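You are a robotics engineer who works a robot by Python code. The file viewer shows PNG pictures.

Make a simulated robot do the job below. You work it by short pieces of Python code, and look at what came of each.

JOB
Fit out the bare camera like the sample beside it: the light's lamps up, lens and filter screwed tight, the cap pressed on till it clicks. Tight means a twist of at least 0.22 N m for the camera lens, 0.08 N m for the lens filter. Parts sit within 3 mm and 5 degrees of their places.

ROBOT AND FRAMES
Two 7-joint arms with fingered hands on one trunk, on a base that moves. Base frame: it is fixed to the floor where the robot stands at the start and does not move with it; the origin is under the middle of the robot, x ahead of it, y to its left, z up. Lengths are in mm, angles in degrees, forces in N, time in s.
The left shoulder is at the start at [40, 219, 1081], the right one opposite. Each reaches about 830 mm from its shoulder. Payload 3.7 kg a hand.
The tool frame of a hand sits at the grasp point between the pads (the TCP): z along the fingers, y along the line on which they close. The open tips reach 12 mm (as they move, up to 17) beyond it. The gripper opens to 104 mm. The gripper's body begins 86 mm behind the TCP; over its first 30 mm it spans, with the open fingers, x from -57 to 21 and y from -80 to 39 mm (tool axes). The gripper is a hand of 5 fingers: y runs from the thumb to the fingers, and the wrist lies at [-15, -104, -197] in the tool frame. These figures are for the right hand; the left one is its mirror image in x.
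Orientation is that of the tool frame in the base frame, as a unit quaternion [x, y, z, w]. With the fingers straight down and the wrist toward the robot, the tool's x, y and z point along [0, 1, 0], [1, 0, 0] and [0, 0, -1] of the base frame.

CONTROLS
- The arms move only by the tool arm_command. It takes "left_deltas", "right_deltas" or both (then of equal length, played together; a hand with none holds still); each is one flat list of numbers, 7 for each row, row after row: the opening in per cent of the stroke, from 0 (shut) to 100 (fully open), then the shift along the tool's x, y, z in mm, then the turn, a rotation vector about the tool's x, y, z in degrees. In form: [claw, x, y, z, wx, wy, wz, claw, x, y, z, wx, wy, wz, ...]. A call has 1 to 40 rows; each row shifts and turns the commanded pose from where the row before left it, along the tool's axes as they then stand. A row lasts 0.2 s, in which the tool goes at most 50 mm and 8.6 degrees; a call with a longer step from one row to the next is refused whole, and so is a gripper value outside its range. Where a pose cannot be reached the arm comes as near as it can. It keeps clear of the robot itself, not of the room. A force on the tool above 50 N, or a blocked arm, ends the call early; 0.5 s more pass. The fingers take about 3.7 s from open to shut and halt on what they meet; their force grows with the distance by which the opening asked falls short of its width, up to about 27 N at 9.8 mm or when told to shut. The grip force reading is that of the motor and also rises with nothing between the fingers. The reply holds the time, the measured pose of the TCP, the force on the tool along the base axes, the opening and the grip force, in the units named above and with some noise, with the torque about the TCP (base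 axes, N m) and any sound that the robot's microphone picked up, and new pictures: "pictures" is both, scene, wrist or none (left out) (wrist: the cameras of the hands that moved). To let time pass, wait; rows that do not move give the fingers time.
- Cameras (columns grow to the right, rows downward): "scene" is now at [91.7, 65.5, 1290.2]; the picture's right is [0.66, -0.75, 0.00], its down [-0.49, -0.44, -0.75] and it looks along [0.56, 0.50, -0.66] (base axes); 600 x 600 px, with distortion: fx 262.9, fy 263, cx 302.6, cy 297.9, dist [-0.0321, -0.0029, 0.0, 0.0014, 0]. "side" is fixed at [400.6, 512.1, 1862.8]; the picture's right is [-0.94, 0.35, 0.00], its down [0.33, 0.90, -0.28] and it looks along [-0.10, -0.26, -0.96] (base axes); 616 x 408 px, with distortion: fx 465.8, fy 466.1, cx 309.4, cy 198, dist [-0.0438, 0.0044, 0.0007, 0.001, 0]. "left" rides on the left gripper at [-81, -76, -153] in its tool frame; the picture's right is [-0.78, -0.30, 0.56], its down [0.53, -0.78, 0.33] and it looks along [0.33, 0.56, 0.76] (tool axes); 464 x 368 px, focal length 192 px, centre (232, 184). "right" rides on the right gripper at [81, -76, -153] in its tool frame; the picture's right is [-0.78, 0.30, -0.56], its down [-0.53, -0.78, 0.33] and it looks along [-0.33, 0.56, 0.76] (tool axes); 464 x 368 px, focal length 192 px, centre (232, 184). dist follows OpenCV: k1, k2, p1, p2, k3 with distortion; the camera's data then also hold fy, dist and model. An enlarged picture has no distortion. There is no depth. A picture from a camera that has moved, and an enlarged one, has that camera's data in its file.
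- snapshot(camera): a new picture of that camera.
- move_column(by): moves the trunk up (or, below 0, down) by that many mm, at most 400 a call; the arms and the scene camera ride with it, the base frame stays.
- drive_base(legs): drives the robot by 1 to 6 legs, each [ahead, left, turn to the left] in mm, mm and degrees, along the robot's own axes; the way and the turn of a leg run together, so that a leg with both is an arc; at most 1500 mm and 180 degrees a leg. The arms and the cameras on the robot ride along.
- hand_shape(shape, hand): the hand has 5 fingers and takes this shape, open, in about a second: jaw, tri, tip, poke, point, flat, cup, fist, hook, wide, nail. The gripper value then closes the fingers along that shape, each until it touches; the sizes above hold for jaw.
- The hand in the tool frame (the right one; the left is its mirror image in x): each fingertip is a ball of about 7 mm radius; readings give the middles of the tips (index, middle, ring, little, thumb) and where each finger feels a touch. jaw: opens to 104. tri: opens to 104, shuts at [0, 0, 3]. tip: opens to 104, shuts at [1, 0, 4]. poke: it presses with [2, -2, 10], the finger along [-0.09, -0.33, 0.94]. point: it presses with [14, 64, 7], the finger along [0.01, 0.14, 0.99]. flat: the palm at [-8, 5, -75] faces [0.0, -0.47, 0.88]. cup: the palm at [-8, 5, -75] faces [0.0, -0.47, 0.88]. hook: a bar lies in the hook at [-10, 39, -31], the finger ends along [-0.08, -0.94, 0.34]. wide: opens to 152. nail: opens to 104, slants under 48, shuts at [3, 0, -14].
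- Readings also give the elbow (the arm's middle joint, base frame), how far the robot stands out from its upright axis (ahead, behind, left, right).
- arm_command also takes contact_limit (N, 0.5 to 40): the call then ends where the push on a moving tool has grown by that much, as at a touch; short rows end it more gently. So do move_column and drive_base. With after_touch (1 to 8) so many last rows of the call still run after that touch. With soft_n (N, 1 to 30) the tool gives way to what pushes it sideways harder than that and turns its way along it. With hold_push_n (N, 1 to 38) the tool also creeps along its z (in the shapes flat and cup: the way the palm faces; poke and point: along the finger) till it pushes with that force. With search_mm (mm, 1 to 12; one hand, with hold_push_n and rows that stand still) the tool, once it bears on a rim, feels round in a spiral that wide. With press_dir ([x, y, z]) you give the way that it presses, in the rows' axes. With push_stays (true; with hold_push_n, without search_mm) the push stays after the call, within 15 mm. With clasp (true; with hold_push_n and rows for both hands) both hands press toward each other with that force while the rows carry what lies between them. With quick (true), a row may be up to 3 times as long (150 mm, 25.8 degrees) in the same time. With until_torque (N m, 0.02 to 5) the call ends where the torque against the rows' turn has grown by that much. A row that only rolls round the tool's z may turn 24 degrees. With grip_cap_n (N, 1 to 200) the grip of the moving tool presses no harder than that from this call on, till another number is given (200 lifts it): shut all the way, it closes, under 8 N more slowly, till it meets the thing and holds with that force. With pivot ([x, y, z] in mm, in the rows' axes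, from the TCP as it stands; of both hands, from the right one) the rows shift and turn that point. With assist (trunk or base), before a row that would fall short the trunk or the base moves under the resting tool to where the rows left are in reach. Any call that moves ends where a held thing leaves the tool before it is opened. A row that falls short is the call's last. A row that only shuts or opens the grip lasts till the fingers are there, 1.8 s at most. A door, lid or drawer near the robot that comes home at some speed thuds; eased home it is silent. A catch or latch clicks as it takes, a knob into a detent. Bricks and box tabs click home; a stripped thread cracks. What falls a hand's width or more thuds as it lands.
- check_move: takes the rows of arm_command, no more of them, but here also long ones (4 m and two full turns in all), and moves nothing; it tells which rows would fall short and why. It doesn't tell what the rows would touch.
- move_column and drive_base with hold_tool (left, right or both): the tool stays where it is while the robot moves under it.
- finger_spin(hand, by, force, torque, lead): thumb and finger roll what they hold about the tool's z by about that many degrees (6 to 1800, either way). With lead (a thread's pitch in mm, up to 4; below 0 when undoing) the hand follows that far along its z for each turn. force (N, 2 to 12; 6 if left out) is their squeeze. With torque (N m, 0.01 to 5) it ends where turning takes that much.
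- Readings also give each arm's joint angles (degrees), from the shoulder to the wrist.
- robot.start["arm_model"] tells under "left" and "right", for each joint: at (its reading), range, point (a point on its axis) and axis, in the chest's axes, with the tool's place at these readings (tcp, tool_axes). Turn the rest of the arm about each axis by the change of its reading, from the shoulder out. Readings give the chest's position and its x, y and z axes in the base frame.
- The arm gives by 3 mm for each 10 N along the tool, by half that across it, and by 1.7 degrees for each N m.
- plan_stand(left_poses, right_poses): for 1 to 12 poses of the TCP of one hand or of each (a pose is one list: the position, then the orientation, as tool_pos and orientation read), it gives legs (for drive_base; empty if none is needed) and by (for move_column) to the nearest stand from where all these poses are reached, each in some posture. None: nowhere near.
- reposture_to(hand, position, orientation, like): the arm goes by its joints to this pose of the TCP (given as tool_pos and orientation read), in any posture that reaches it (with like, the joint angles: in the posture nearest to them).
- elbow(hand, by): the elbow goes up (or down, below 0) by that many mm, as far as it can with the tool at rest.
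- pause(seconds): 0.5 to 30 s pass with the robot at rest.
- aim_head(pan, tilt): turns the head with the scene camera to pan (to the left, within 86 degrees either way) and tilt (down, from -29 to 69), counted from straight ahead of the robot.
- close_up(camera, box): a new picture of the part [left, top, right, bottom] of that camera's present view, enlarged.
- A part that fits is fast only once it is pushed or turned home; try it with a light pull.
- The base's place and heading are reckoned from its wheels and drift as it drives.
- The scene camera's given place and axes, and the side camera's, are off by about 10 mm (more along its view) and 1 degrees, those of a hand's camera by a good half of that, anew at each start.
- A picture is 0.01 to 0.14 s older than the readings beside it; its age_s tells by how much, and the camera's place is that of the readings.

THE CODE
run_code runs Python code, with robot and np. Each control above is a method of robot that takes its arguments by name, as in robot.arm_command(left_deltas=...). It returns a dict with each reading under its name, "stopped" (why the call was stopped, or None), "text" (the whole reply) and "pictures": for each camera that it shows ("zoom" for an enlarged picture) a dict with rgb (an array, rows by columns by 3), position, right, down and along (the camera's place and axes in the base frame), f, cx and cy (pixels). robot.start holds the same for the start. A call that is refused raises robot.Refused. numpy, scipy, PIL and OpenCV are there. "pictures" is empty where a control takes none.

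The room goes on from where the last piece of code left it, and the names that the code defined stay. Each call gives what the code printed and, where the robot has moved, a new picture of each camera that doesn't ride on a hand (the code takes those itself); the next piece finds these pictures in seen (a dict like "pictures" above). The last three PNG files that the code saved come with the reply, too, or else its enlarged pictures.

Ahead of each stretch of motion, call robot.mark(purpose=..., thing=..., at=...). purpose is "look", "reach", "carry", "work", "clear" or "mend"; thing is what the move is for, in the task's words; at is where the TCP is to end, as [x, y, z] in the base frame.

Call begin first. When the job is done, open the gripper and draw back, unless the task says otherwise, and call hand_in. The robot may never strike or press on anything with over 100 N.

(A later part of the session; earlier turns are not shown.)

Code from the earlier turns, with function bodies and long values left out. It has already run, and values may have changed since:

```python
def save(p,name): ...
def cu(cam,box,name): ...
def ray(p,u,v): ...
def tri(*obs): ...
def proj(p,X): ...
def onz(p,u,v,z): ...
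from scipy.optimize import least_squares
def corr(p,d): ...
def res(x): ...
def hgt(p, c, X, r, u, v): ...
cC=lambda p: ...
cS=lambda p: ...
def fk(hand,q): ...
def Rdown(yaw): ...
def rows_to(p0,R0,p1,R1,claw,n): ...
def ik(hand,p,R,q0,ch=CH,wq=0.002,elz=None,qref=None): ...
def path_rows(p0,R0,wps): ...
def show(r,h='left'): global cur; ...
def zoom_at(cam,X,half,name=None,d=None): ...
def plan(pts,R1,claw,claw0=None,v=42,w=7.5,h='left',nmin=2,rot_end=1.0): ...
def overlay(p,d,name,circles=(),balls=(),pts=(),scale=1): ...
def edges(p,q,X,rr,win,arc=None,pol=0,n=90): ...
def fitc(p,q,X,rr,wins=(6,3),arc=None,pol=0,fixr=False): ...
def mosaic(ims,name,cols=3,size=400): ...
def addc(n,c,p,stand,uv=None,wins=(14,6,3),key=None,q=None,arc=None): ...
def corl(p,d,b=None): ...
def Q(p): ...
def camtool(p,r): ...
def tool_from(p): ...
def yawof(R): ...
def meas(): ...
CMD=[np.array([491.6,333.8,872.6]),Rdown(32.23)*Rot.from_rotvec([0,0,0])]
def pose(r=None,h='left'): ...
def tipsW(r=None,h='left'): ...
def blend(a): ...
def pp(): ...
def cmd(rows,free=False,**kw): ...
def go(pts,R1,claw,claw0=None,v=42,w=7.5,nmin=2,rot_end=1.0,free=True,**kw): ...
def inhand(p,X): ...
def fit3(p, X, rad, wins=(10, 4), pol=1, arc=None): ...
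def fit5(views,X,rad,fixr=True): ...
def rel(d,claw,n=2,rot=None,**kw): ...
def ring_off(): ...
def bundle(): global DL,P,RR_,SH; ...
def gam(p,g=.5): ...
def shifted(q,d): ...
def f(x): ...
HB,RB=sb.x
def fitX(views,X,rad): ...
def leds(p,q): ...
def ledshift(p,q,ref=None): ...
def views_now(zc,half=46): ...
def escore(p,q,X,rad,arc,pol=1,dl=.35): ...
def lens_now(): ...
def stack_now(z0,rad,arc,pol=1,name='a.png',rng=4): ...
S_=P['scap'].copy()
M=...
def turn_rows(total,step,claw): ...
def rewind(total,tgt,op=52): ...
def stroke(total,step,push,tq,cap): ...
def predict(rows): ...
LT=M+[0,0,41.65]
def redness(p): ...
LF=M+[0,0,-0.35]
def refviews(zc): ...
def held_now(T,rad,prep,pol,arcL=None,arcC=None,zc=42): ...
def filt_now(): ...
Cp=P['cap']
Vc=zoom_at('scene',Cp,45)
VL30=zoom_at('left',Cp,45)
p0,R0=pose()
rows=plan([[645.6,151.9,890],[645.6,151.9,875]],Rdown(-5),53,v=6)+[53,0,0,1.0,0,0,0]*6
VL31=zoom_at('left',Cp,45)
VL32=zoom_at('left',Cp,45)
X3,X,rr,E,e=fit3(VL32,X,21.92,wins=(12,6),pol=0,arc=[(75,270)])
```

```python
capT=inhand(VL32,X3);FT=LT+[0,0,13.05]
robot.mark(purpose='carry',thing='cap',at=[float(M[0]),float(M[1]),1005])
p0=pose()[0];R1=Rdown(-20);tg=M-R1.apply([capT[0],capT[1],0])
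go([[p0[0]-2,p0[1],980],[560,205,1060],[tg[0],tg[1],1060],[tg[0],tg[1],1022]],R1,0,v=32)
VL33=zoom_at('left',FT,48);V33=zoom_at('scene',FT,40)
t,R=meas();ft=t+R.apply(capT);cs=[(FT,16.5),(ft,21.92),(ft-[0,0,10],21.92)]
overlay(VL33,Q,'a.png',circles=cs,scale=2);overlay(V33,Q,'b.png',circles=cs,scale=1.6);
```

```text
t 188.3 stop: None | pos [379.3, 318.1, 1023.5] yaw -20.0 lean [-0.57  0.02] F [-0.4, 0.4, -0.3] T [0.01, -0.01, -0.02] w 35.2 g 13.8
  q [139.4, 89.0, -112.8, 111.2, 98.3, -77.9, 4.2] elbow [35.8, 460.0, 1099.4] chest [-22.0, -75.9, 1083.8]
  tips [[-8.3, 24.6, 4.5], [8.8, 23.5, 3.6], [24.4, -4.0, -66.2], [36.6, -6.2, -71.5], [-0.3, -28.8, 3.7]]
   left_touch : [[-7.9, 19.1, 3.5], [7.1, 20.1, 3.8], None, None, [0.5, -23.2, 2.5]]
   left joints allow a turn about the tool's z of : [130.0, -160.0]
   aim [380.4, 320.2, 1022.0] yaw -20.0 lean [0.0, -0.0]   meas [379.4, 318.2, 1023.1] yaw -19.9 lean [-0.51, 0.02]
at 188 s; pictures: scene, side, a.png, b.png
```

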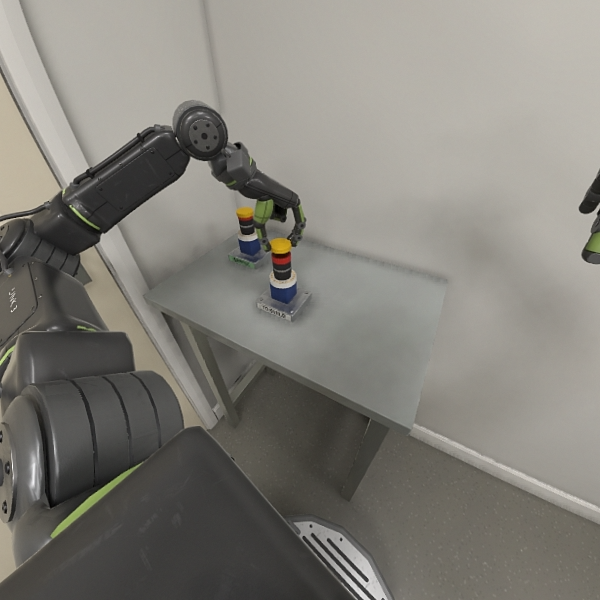

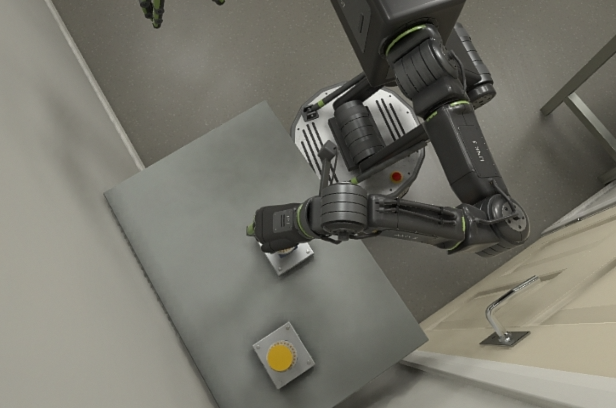

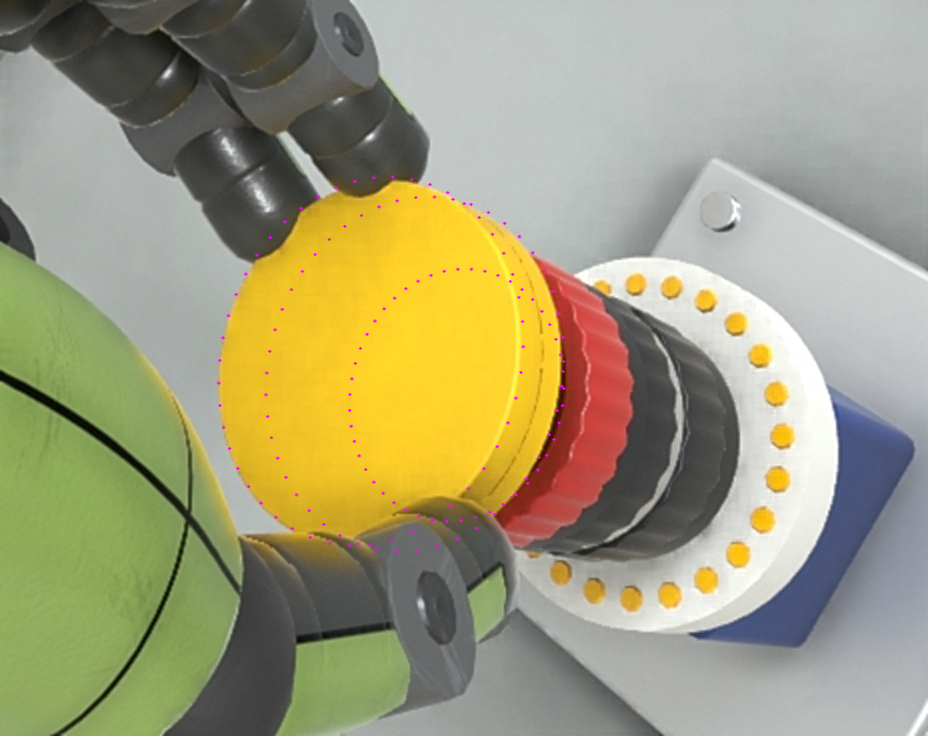

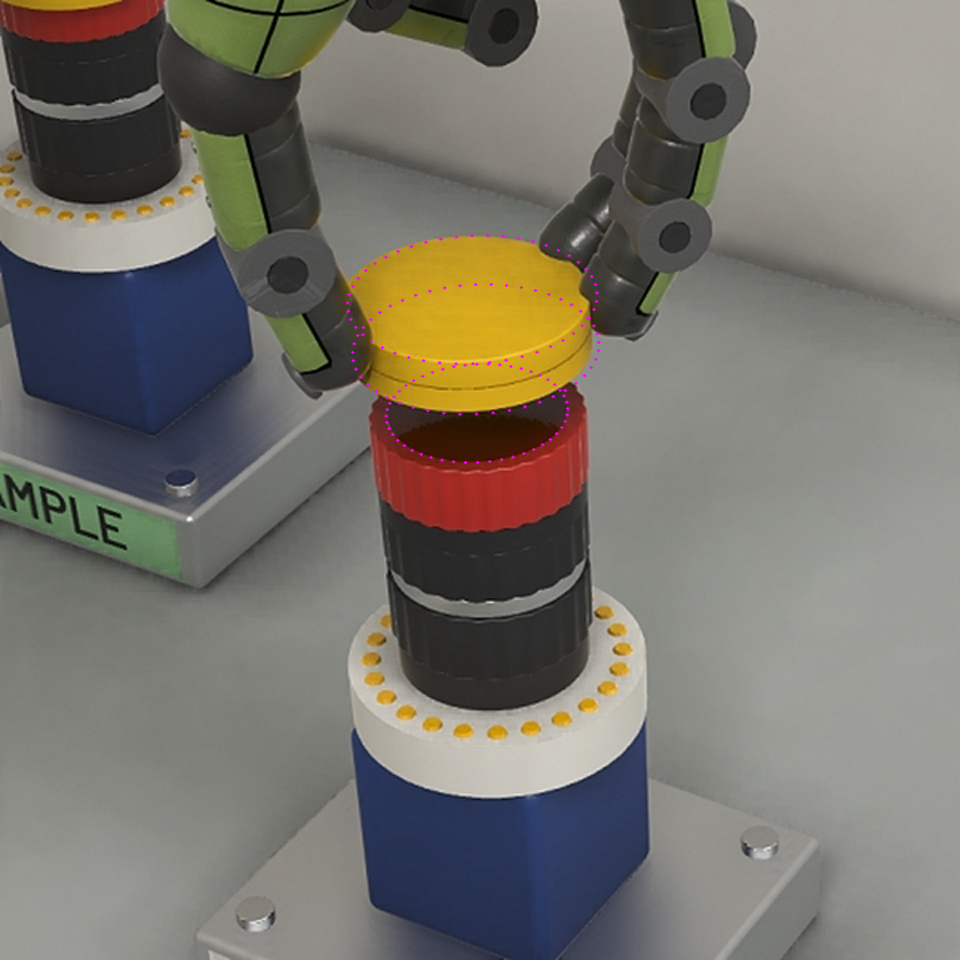

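```python
def yel(p):
    q=dict(p);a=p['rgb'].astype(float);g=np.clip(255-(a[...,1]-a[...,2])*1.2-30,0,255);q['rgb']=np.stack([g]*3,-1).astype(np.uint8);return q
def cres(q,E,X,rad,tilt=(0,0)):
    d=((E[:,0]-q['cx'])/q['f'])[:,None]*q['right']+((E[:,1]-q['cy'])/q['f'])[:,None]*q['down']+q['along']
    n=np.array([*np.radians(tilt),1]);t=((X-q['position'])@n)/(d@n)
    return np.linalg.norm(q['position']+d*t[:,None]-X,axis=1)-rad
for p in(VL30,VL31,Vc):
    q=Q(p);X,rr,Et,e=fitc(yel(p),q,np.array([645.5,152,870.]),21.92,(12,5,3),pol=1,arc=[(95,265)])
    Xb,rb,Eb,e=fitc(yel(p),q,X-[0,0,9.5],21.9,(6,3),pol=1,arc=[(-70,70)],fixr=True)
    s=least_squares(lambda x:np.r_[cres(q,Et,np.r_[x[:2],870],x[2]),cres(q,Eb,np.r_[x[:2],870-x[3]],x[4])],[*X[:2],21.9,9.5,21.9],loss='cauchy',f_scale=.1);print(s.x)
def cap_now(z0,H=9.6,RT=21.95,RBt=21.7,rim=True):
    pl,ql,E0,pc,qc,E1=refviews(52);t,R=tool_from(pl);c0=t+R.apply(capT) if z0 is None else FT+[0,0,z0];V=[]
    for p,q,Ef in((pl,ql,E0),(pc,qc,E1)):
        y=yel(p);X,_,Et,_=fitc(y,q,c0,RT,(12,5,3),pol=1,fixr=True,arc=[(95,265)])
        _,_,Eb,_=fitc(y,q,X-[0,0,H],RBt,(6,3),pol=1,fixr=True,arc=[(-75,75)])
        Er=fitc(redness(p),q,FT,16.52,(5,3),pol=1,fixr=True,arc=[(-35,35)] if p is pl else [(-85,85)])[2] if rim else np.zeros((0,2))
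        V.append((q,Ef,Er,Et,Eb))
    def f(x):
        r=[];n=np.array([*np.radians(x[3:5]),1])
        for i,(q,Ef,Er,Et,Eb) in enumerate(V):
            q=shifted(q,x[5+3*i:8+3*i]);r+=[cres(q,Ef,LF,RB),cres(q,Er,FT,16.52),cres(q,Et,x[:3],RT,x[3:5]),cres(q,Eb,x[:3]-H*n,RBt,x[3:5])]
        return np.concatenate(r+[x[5:8]*.08,np.tile(x[8:]*.1,5)])
    s=least_squares(f,np.r_[c0,np.zeros(8)],loss='cauchy',f_scale=.15);x=s.x
    foot=x[:3]-H*np.array([*np.radians(x[3:5]),1])
    print('  cap top-FT',x[:3]-FT,'foot',foot-FT,'tilt',x[3:5],'shifts',x[5:],np.median(np.abs(s.fun)).round(3),'in hand',R.inv().apply(x[:3]-t-x[5:8]-ql['position']+Q(pl)['position']))
    mosaic([overlay(p,None,None,pts=np.concatenate(v[1:])) for p,v in zip((pl,pc),V)],'a.png',2,700)
    return foot-FT,x[3:5]
d,tl=cap_now(None)
```

```text
[646.42 151.95  21.87   9.67  21.93]
[645.12 151.91  21.83   9.65  21.93]
[644.04 151.87  21.79   9.74  21.91]
  cap top-FT [-1.31 -0.75 24.14] foot [-1.38 -0.71 14.54] tilt [ 0.39 -0.27] shifts [ 0.14  0.18 -0.65  0.46  0.49 -0.54] 0.049 in hand [ 0.94 -1.24  0.82]
at 188 s; pictures: a.png
```

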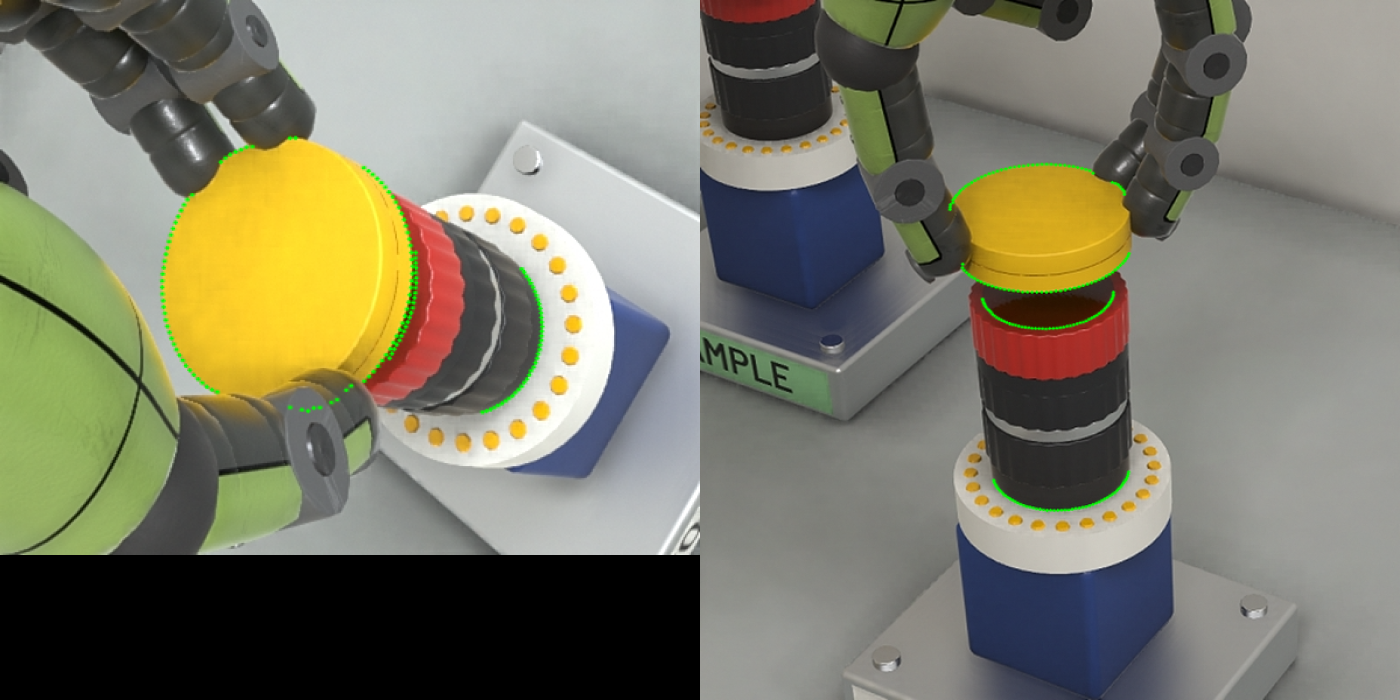

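```python
CK=dict(H=9.68,RT=21.85,RBt=21.92)
d,tl=cap_now(None,**CK);d_,_=cap_now(None,rim=False,**CK)
rel([-d[0],-d[1],-(d[2]-2.2)],0,4)
d,tl=cap_now(11.9,rim=False,**CK)
```

```text
cap top-FT [-1.09 -0.47 24.11] foot [-1.17 -0.46 14.43] tilt [ 0.48 -0.05] shifts [-0.06  0.17 -0.25  0.34  0.36 -0.41] 0.046 in hand [ 1.37 -0.93  1.23]
  cap top-FT [-1.05 -0.52 24.26] foot [-1.12 -0.5  14.58] tilt [ 0.45 -0.14] shifts [-0.06  0.09 -0.02 -0.03 -0.15  0.1 ] 0.04 in hand [ 1.4  -0.9   1.32]
t 189.6 stop: None | pos [381.4, 319.3, 1010.4] yaw -20.0 lean [-0.57  0.02] F [-0.5, 0.5, -0.6] T [-0.02, -0.01, -0.01] w 35.2 g 14.2
  q [138.0, 89.8, -113.4, 111.8, 97.3, -76.3, 3.9] elbow [36.5, 456.0, 1091.0] chest [-22.0, -75.9, 1083.8]
  tips [[-8.3, 24.6, 4.5], [8.8, 23.5, 3.6], [24.4, -4.0, -66.2], [36.6, -6.2, -71.5], [-0.3, -28.8, 3.7]]
   left_touch : [[-7.0, 19.3, 3.6], [7.2, 20.0, 3.6], None, None, [1.0, -22.9, 2.9]]
   left joints allow a turn about the tool's z of : [140.0, -170.0]
   aim [381.2, 319.9, 1010.2] yaw -20.0 lean [-0.18, 0.01]   meas [381.0, 319.4, 1010.9] yaw -19.9 lean [-0.52, 0.05]
  cap top-FT [ 0.25  0.2  11.82] foot [0.18 0.23 2.14] tilt [ 0.43 -0.17] shifts [ 0.22  0.27 -0.85 -0.03 -0.14  0.1 ] 0.033 in hand [ 1.47 -0.72  1.55]
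at 190 s; pictures: scene, side, a.png
```

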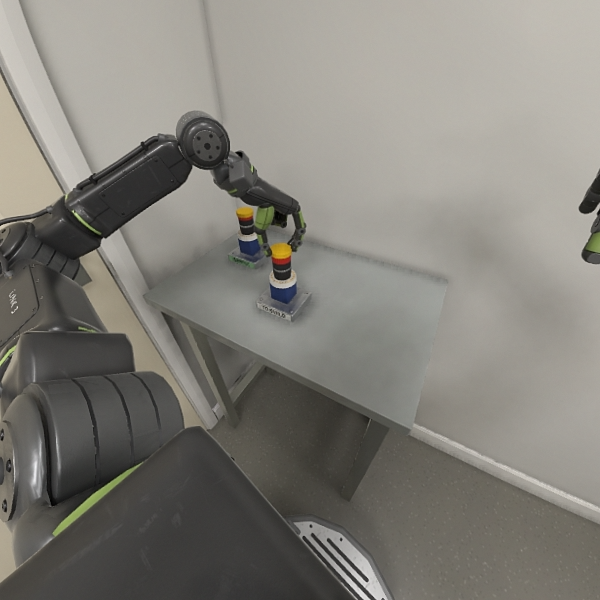

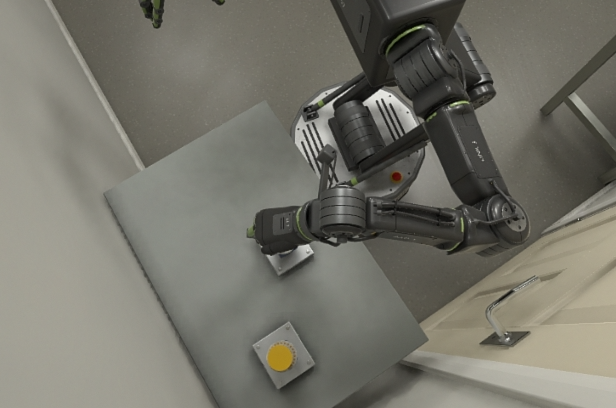

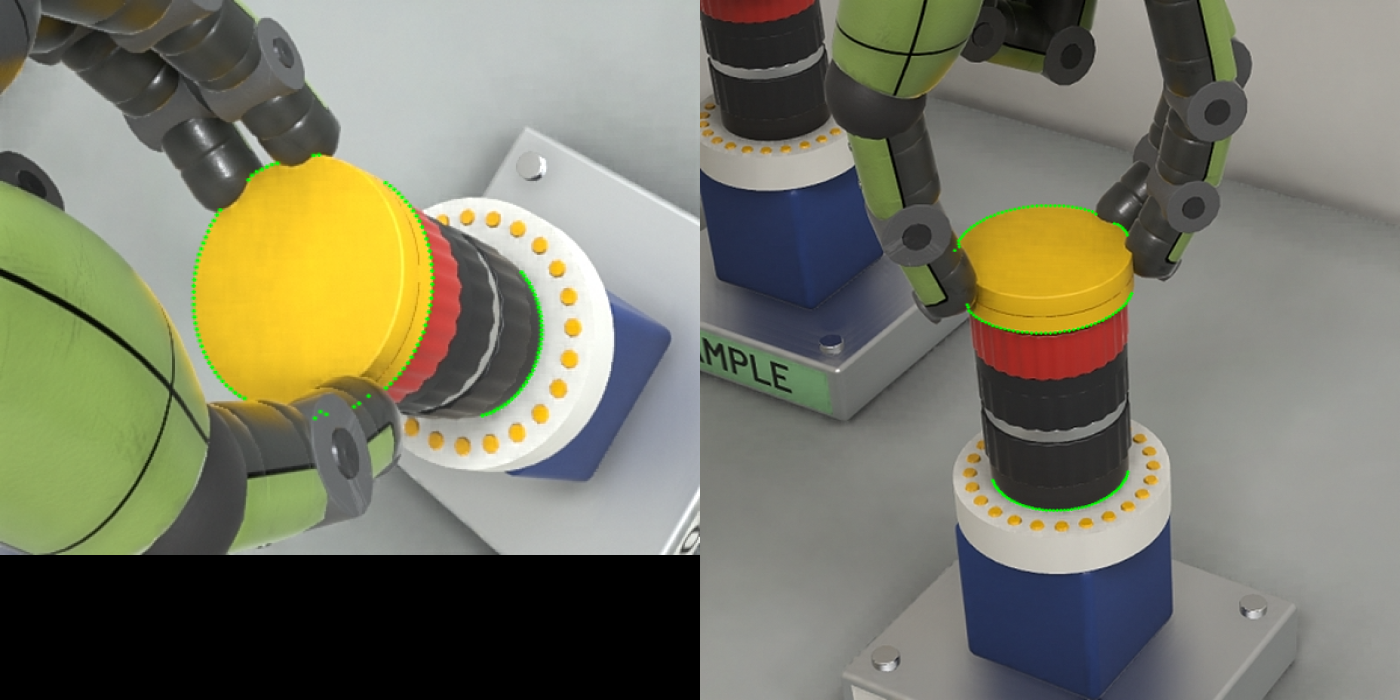

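```python
r=cmd([[0,*CMD[1].inv().apply([-.15,-.2,-1.0]),0,0,0]]+[[0,0,0,1.0,0,0,0]]*8,contact_limit=5)
d,tl=cap_now(None,rim=False,**CK)
```

```text
t 192.0 stop: stopped in row 9 (left hand): the force on the tool changed by as much as was asked; the commanded pose now lies on the row's line, as far along as the tool got | pos [381.5, 320.4, 1006.4] yaw -19.8 lean [-0.32  0.06] F [-0.3, 0.5, 3.1] T [-0.01, 0.03, -0.02] w 35.4 g 14.1
  q [137.2, 90.3, -113.4, 112.1, 96.9, -75.4, 3.7] elbow [34.1, 460.7, 1091.7] chest [-22.3, -76.2, 1083.8]
  tips [[-8.8, 23.3, 3.1], [8.6, 23.4, 3.7], [24.4, -4.0, -66.2], [36.6, -6.2, -71.5], [-0.3, -28.8, 3.7]]
   left_touch : [[-7.2, 19.0, 4.1], [6.3, 20.3, 3.9], None, None, [0.3, -23.4, 3.7]]
   left joints allow a turn about the tool's z of : [140.0, -170.0]
   stopped in row 9 (left hand) : the force on the tool changed by as much as was asked; the commanded pose now lies on the row's line, as far along as the tool got
   aim [381.1, 319.8, 1005.5] yaw -19.9 lean [-0.32, -0.01]   meas [381.0, 319.9, 1006.4] yaw -19.9 lean [-0.32, -0.01]
  cap top-FT [0.55 0.11 6.87] foot [ 0.55  0.17 -2.81] tilt [-0.   -0.32] shifts [ 0.38  0.33 -1.22  0.02 -0.06  0.02] 0.041 in hand [ 1.11 -0.94  1.23]
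at 192 s; pictures: scene, side, a.png
```

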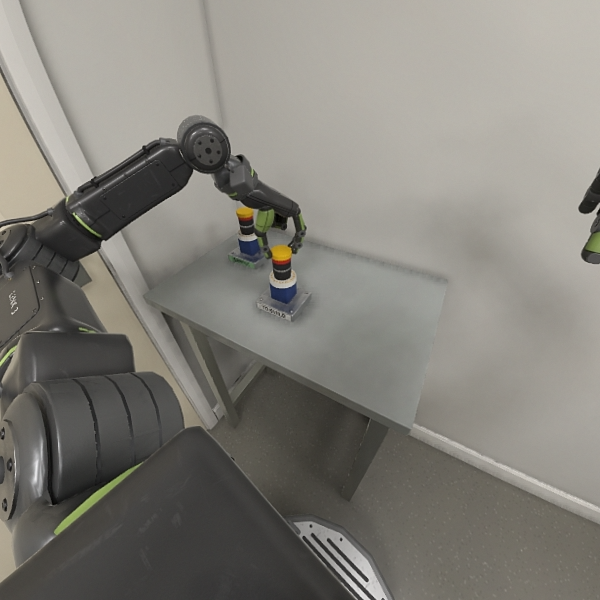

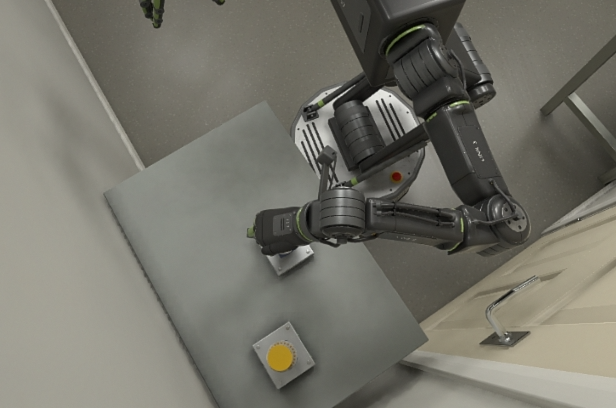

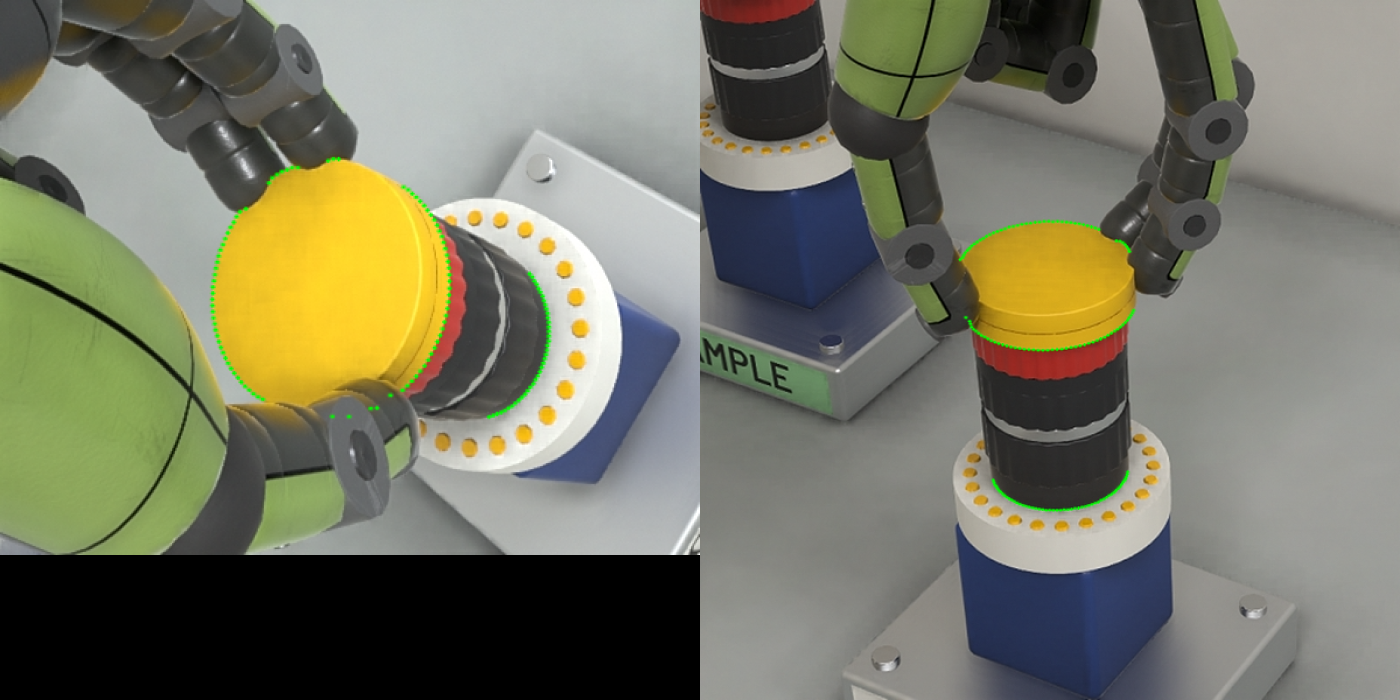

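```python
robot.mark(purpose='work',thing='cap',at=[380.8,319.9,1004])
r=cmd([[0,*CMD[1].inv().apply([-.3,-.05,-0.5]),0,0,0]]+[[0,0,0,1.0,0,0,0]]*7,contact_limit=15,grip_cap_n=22)
print([l for l in r['text'].split('\n') if 'sound' in l or 'click' in l or 'heard' in l])
d,tl=cap_now(None,rim=False,**CK)
```

```text
t 194.0 stop: None | pos [380.1, 320.1, 1004.1] yaw -19.8 lean [ 0.07 -0.09] F [-0.8, 0.4, 9.6] T [0.04, 0.0, 0.02] w 34.3 g 22.4
  q [136.8, 90.8, -113.3, 112.6, 96.5, -74.7, 3.6] elbow [32.2, 460.0, 1089.7] chest [-26.2, -76.6, 1084.9]
  tips [[-8.1, 23.1, 4.5], [8.7, 23.6, 2.8], [24.4, -4.0, -66.2], [36.6, -6.2, -71.5], [0.1, -27.1, 2.9]]
   left_touch : [[-6.5, 18.2, 4.5], [6.6, 19.8, 3.2], None, None, [0.2, -22.9, 3.0]]
   left joints allow a turn about the tool's z of : [160.0, -170.0]
   heard : snap
   aim [380.7, 319.8, 998.0] yaw -19.9 lean [-0.32, -0.01]   meas [380.6, 319.3, 1003.7] yaw -19.9 lean [0.2, -0.1]
['heard: snap']
  cap top-FT [-0.03 -0.13  5.78] foot [ 0.01 -0.08 -3.9 ] tilt [-0.22 -0.3 ] shifts [ 0.06  0.07 -0.19 -0.06 -0.09  0.08] 0.044 in hand [ 1.84 -0.8   0.24]
at 194 s; pictures: scene, side, a.png
```

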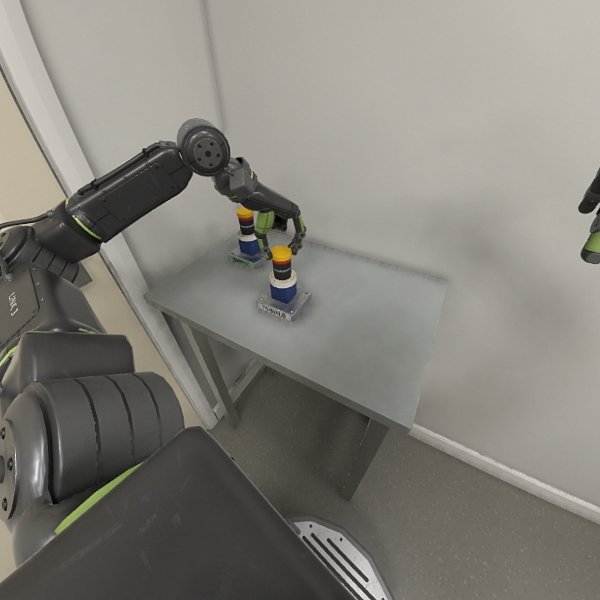

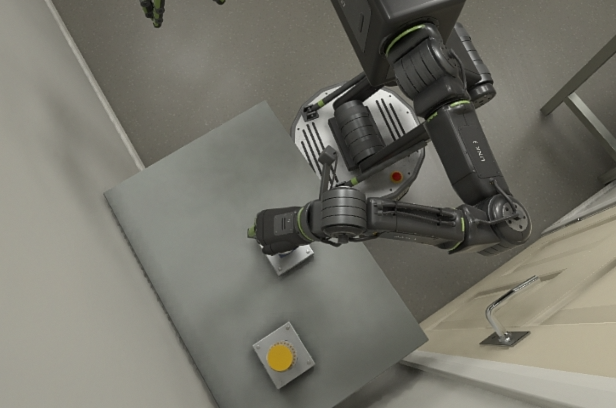

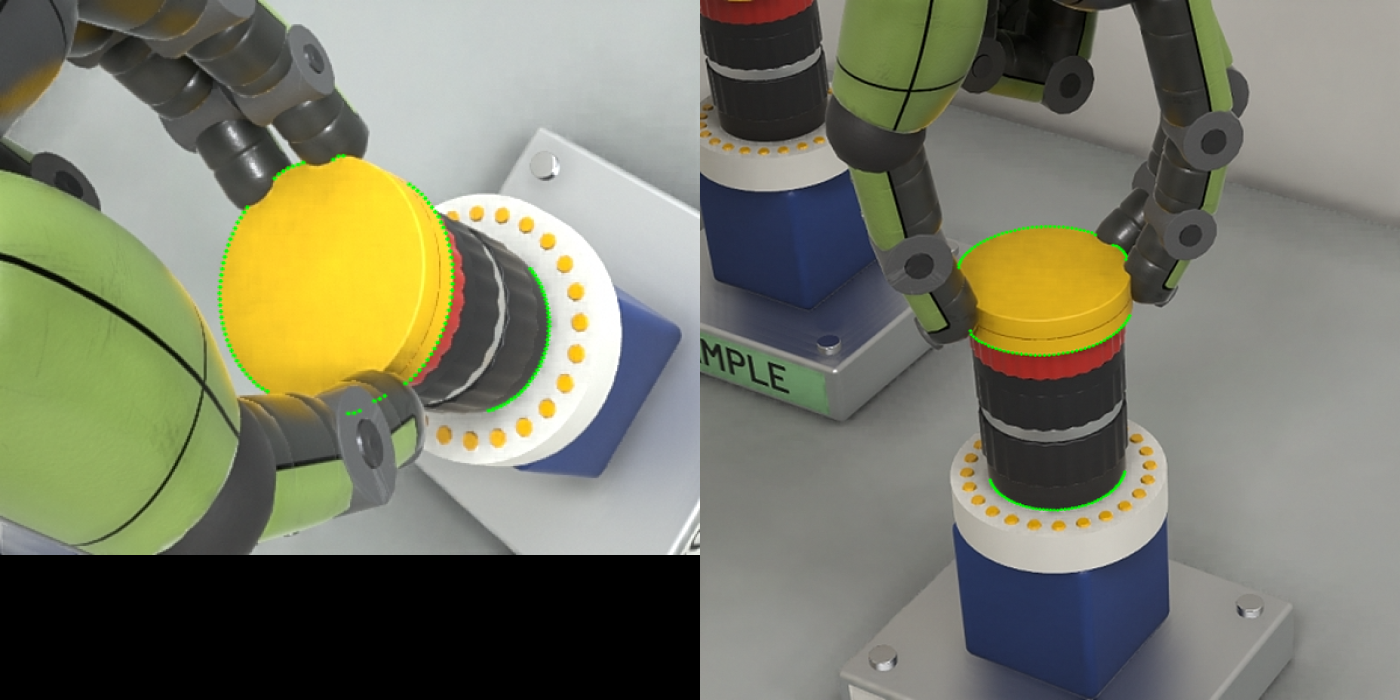

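```python
r=cmd([[0,0,0,-2.5,0,0,0]]*2+[[0,0,0,-1.2,0,0,0]]*2+[[0,0,0,0,0,0,0]]*3)
d,tl=cap_now(None,rim=False,**CK)
```

```text
t 195.5 stop: None | pos [380.5, 320.6, 1003.6] yaw -20.0 lean [-0.25 -0.04] F [-1.2, -1.4, -0.8] T [-0.02, -0.02, -0.07] w 33.0 g 22.4
  q [136.7, 90.5, -112.9, 112.2, 97.0, -75.3, 3.5] elbow [31.6, 458.8, 1088.4] chest [-24.2, -76.4, 1083.4]
  tips [[-9.0, 23.2, 3.7], [8.8, 24.6, 4.3], [24.4, -4.0, -66.2], [36.6, -6.2, -71.5], [0.6, -26.7, 3.4]]
   left_mean force : [-1.25, -2.11, -0.5]
   left_touch : [[-7.6, 19.5, 3.8], [7.7, 20.6, 3.5], None, None, [0.4, -23.8, 3.7]]
   left joints allow a turn about the tool's z of : [140.0, -170.0]
   aim [380.8, 319.8, 1005.4] yaw -19.9 lean [-0.32, -0.01]   meas [380.1, 320.3, 1004.0] yaw -20.0 lean [-0.21, -0.11]
  cap top-FT [ 0.11 -0.03  5.73] foot [ 0.13  0.   -3.95] tilt [-0.12 -0.21] shifts [ 0.    0.06 -0.08  0.06  0.   -0.04] 0.037 in hand [ 1.17 -0.54  1.48]
at 196 s; pictures: scene, side, a.png
```

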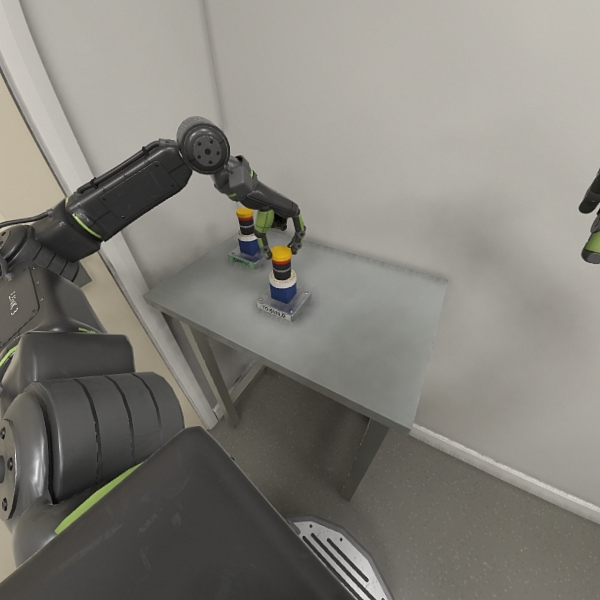

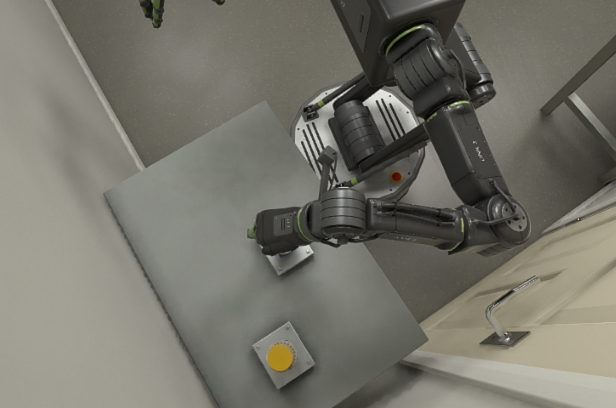

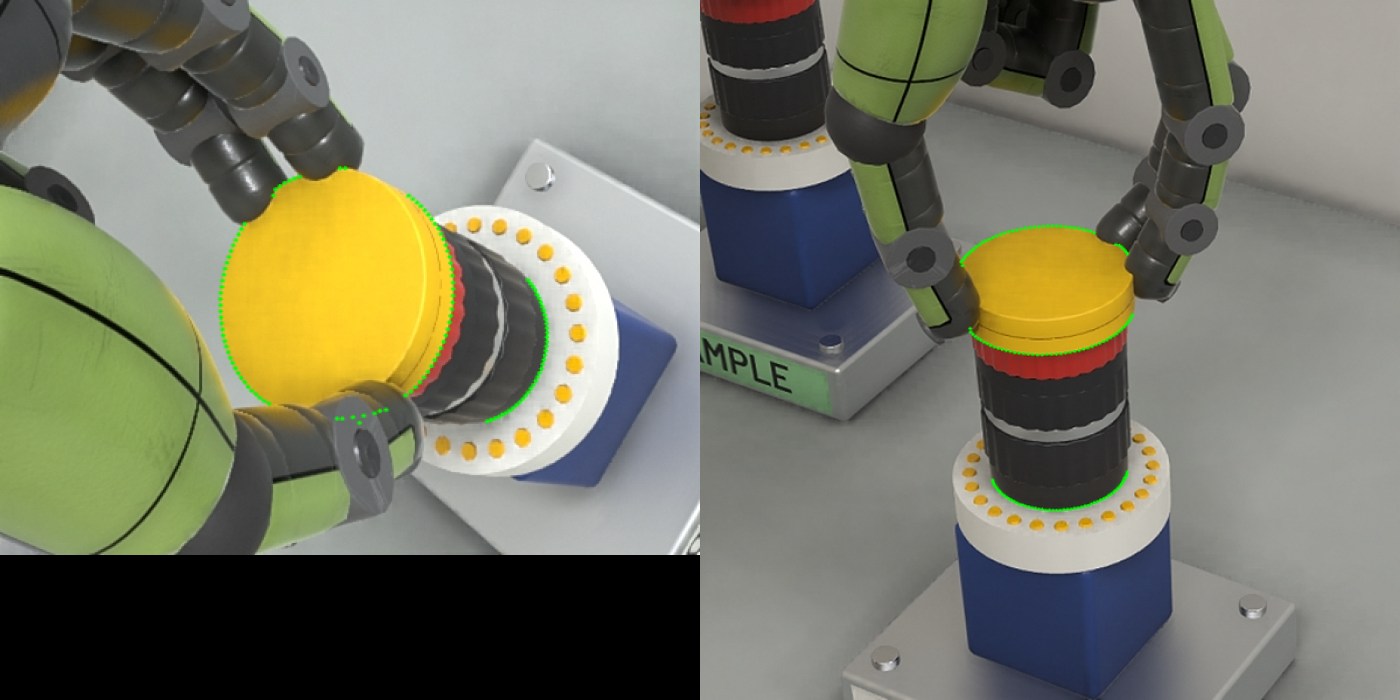

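```python
r=cmd([[0,0,0,-0.8,0,0,0.15]]*2+[[0,0,0,0,0,0,0]]*3)
d,tl=cap_now(None,rim=False,**CK)
```

```text
t 196.8 stop: None | pos [380.4, 320.7, 1004.0] yaw -20.0 lean [-0.25 -0.04] F [-0.3, -2.4, -5.1] T [-0.05, -0.07, -0.04] w 32.6 g 21.8
  q [136.8, 90.6, -112.8, 112.3, 97.0, -75.4, 3.6] elbow [31.6, 458.8, 1088.4] chest [-23.8, -76.0, 1083.4]
  tips [[-9.0, 23.2, 3.7], [8.8, 24.6, 4.3], [24.4, -4.0, -66.2], [36.6, -6.2, -71.5], [0.6, -26.7, 3.4]]
   left_mean force : [-0.81, -2.12, -3.63]
   left_touch : [[-6.5, 20.0, 4.1], [6.3, 21.0, 4.2], None, None, [0.0, -22.7, 3.4]]
   left joints allow a turn about the tool's z of : [140.0, -170.0]
   aim [380.8, 319.8, 1007.0] yaw -20.2 lean [-0.32, -0.01]   meas [380.0, 320.4, 1004.4] yaw -20.0 lean [-0.2, -0.12]
  cap top-FT [ 0.08 -0.03  5.78] foot [ 0.09 -0.   -3.9 ] tilt [-0.05 -0.18] shifts [ 0.03  0.08 -0.18  0.02 -0.03  0.  ] 0.042 in hand [ 1.08 -0.49  1.76]
at 197 s; pictures: scene, side, a.png
```

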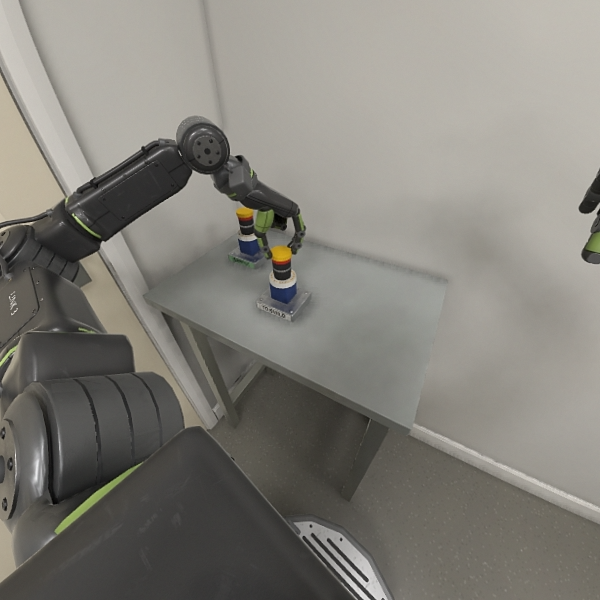

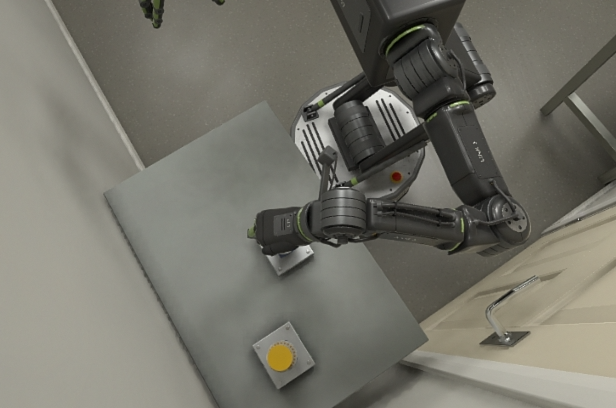

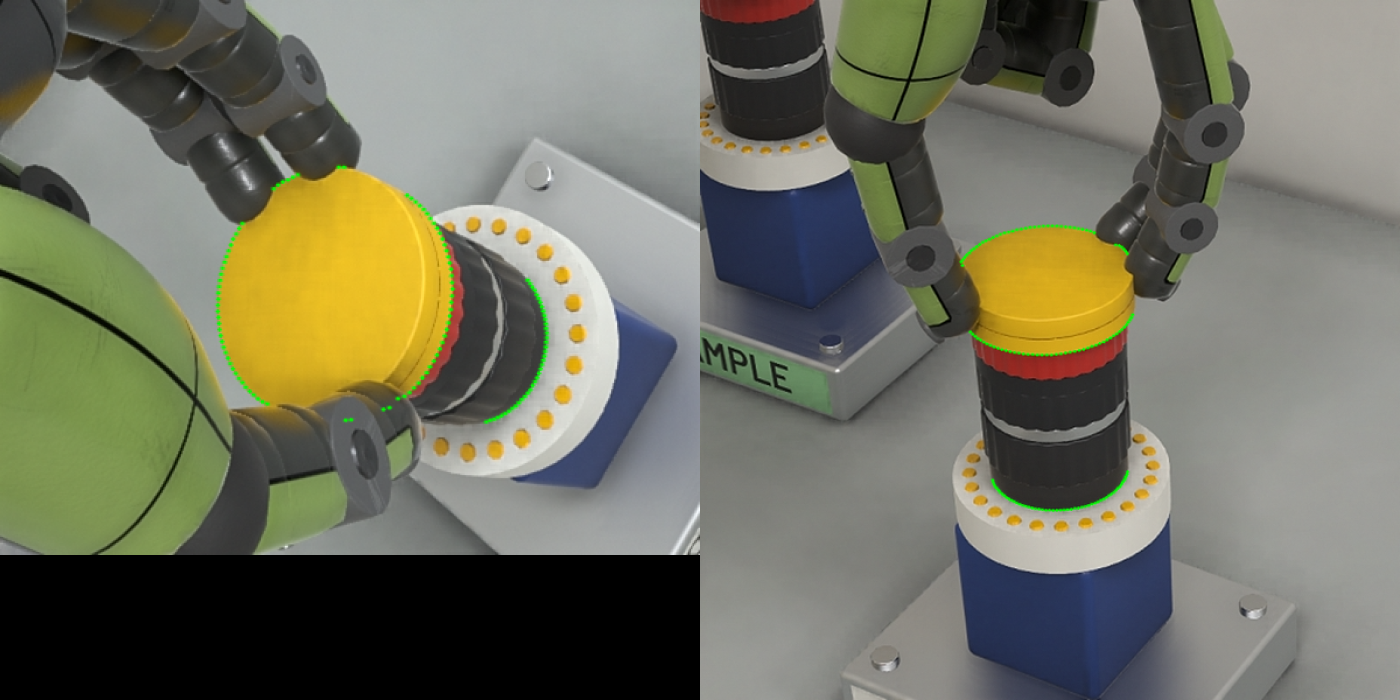

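```python
robot.mark(purpose='clear',thing='cap',at=[375,320,1130])
cmd([[62,0,0,0,0,0,0]])
p0=pose()[0]
go([[p0[0],p0[1],1080],[375,320,1130]],Rdown(-20),90,claw0=62,v=32)
Fa=zoom_at('scene',M+[0,0,15],45);Fb=zoom_at('scene',S_+[0,0,15],45);Fs=zoom_at('side',M+[0,0,30],50);Fs2=zoom_at('side',S_+[0,0,30],50)
for nm0,p,c in(('built',Fa,M),('sample',Fb,S_)):
    q=Q(p);o={}
    for nm,z0,rad,pol in(('ring foot',-12,29,-1),('lens foot',0,RB,1),('filter foot',42,20,0),('cap foot',51,22,0)):
        zs=np.arange(z0-3,z0+3,.1);o[nm]=float(zs[np.argmax([escore(p,q,c+[0,0,z],rad,[(-60,60)],pol) for z in zs])])
    print(nm0,{k:round(v-o['ring foot'],1) for k,v in o.items()},round(o['ring foot'],1))
mosaic([overlay(p,None,None) for p in(Fa,Fb,Fs,Fs2)],'a.png',2,600)
```

```text
t 198.7 stop: None | pos [380.9, 319.3, 1006.5] yaw -20.0 lean [-0.19 -0.13] F [0.7, -0.9, 1.0] T [0.0, 0.02, 0.03] w 66.1 g 0.1
  q [136.7, 90.5, -112.7, 112.3, 96.9, -75.5, 3.7] elbow [31.6, 458.8, 1088.4] chest [-23.9, -75.9, 1083.4]
  tips [[-9.5, 38.9, 4.6], [8.3, 38.8, 3.9], [25.6, -6.9, -55.5], [36.5, -9.0, -63.5], [-0.2, -40.3, 3.5]]
   left_mean force : [-0.1, -0.4, -0.62]
   left joints allow a turn about the tool's z of : [140.0, -170.0]
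   aim [380.8, 319.8, 1007.0] yaw -20.2 lean [-0.32, -0.01]   meas [380.2, 319.3, 1005.8] yaw -19.9 lean [-0.22, -0.11]
t 200.3 stop: None | pos [375.5, 321.6, 1131.0] yaw -20.0 lean [0.25 0.04] F [0.1, 0.4, -0.3] T [0.0, -0.01, 0.01] w 96.3 g 0.0
  q [142.2, 79.4, -100.8, 99.5, 104.8, -90.9, 4.3] elbow [66.7, 448.9, 1143.9] chest [-23.9, -76.1, 1083.4]
  tips [[-8.7, 53.5, 4.4], [9.7, 53.5, 4.0], [25.6, -6.9, -55.5], [36.0, -8.8, -62.2], [-0.3, -55.0, 2.9]]
   left joints allow a turn about the tool's z of : [80.0, -130.0]
   aim [375.0, 320.0, 1130.0] yaw -20.0 lean [0.0, 0.0]   meas [374.6, 321.5, 1131.0] yaw -19.9 lean [0.26, 0.05]
built {'ring foot': 0.0, 'lens foot': 12.4, 'filter foot': 55.1, 'cap foot': 63.6} -12.8
sample {'ring foot': 0.0, 'lens foot': 12.1, 'filter foot': 54.6, 'cap foot': 63.2} -12.1
at 200 s; pictures: scene, side, a.png
```

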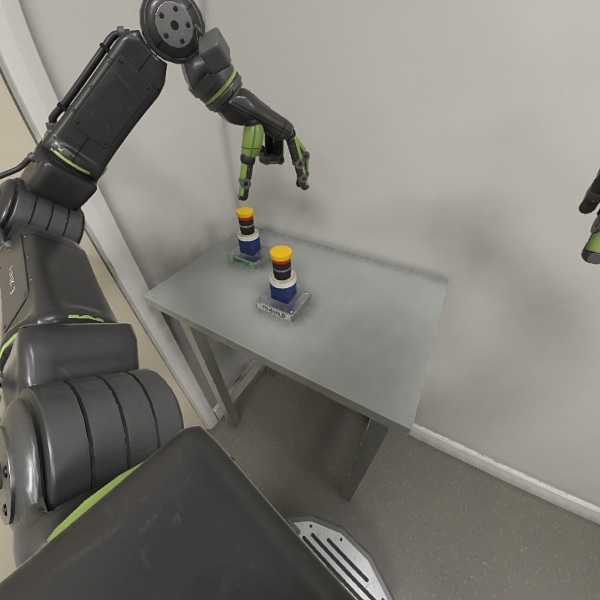

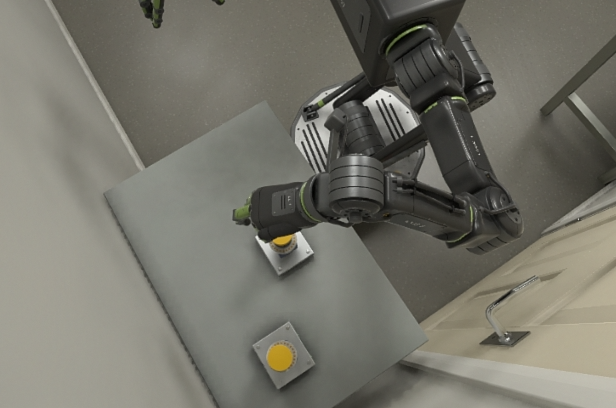

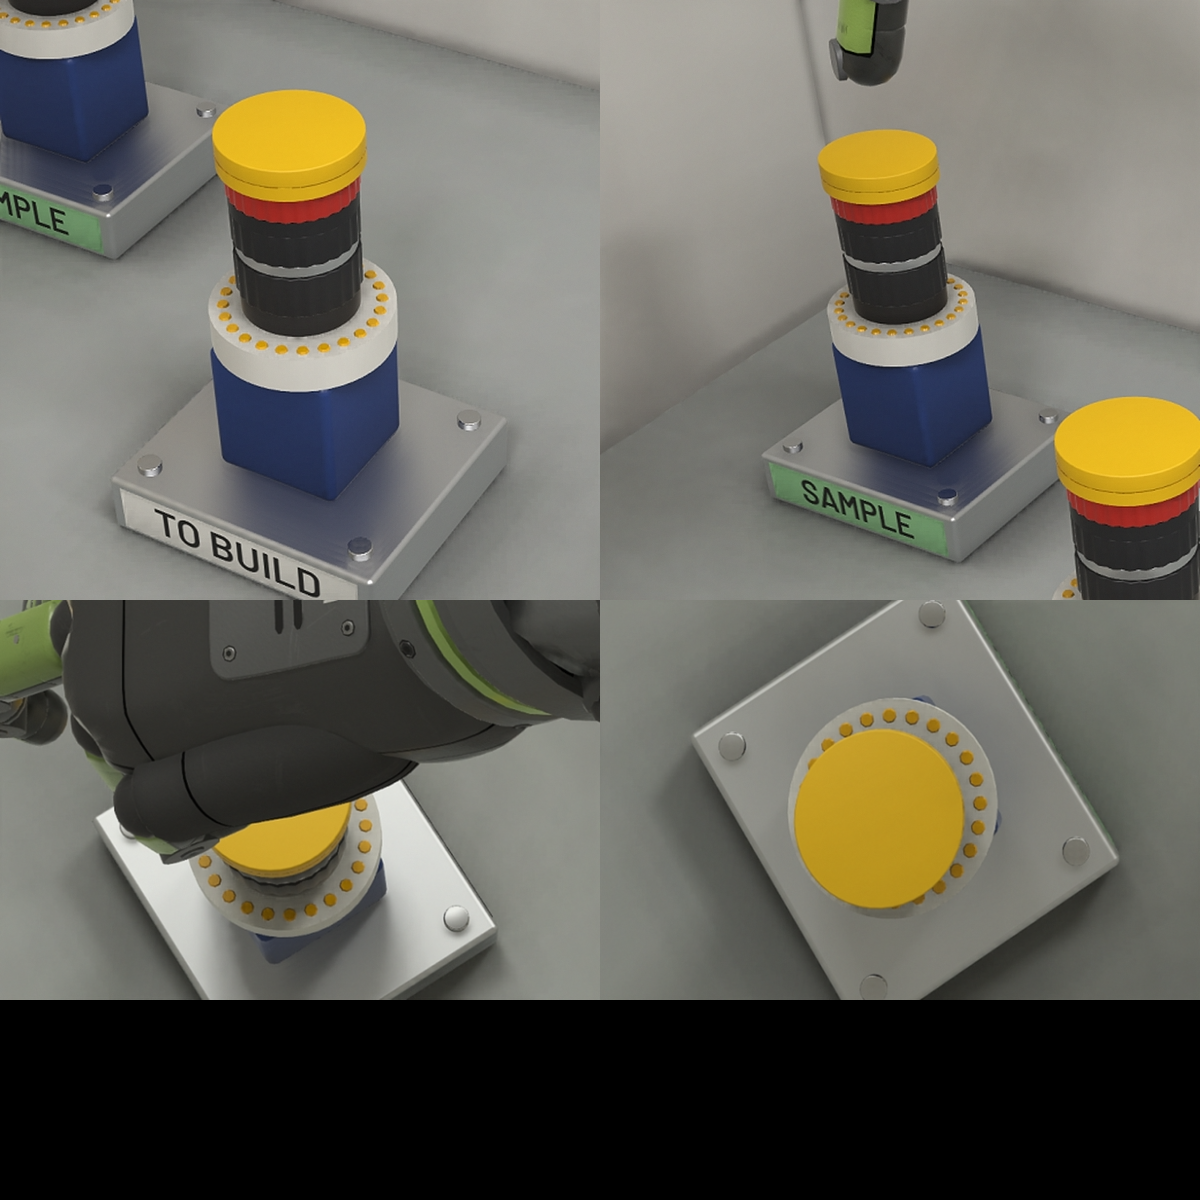

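Request:
hand_in()

```text
Handed in.
```

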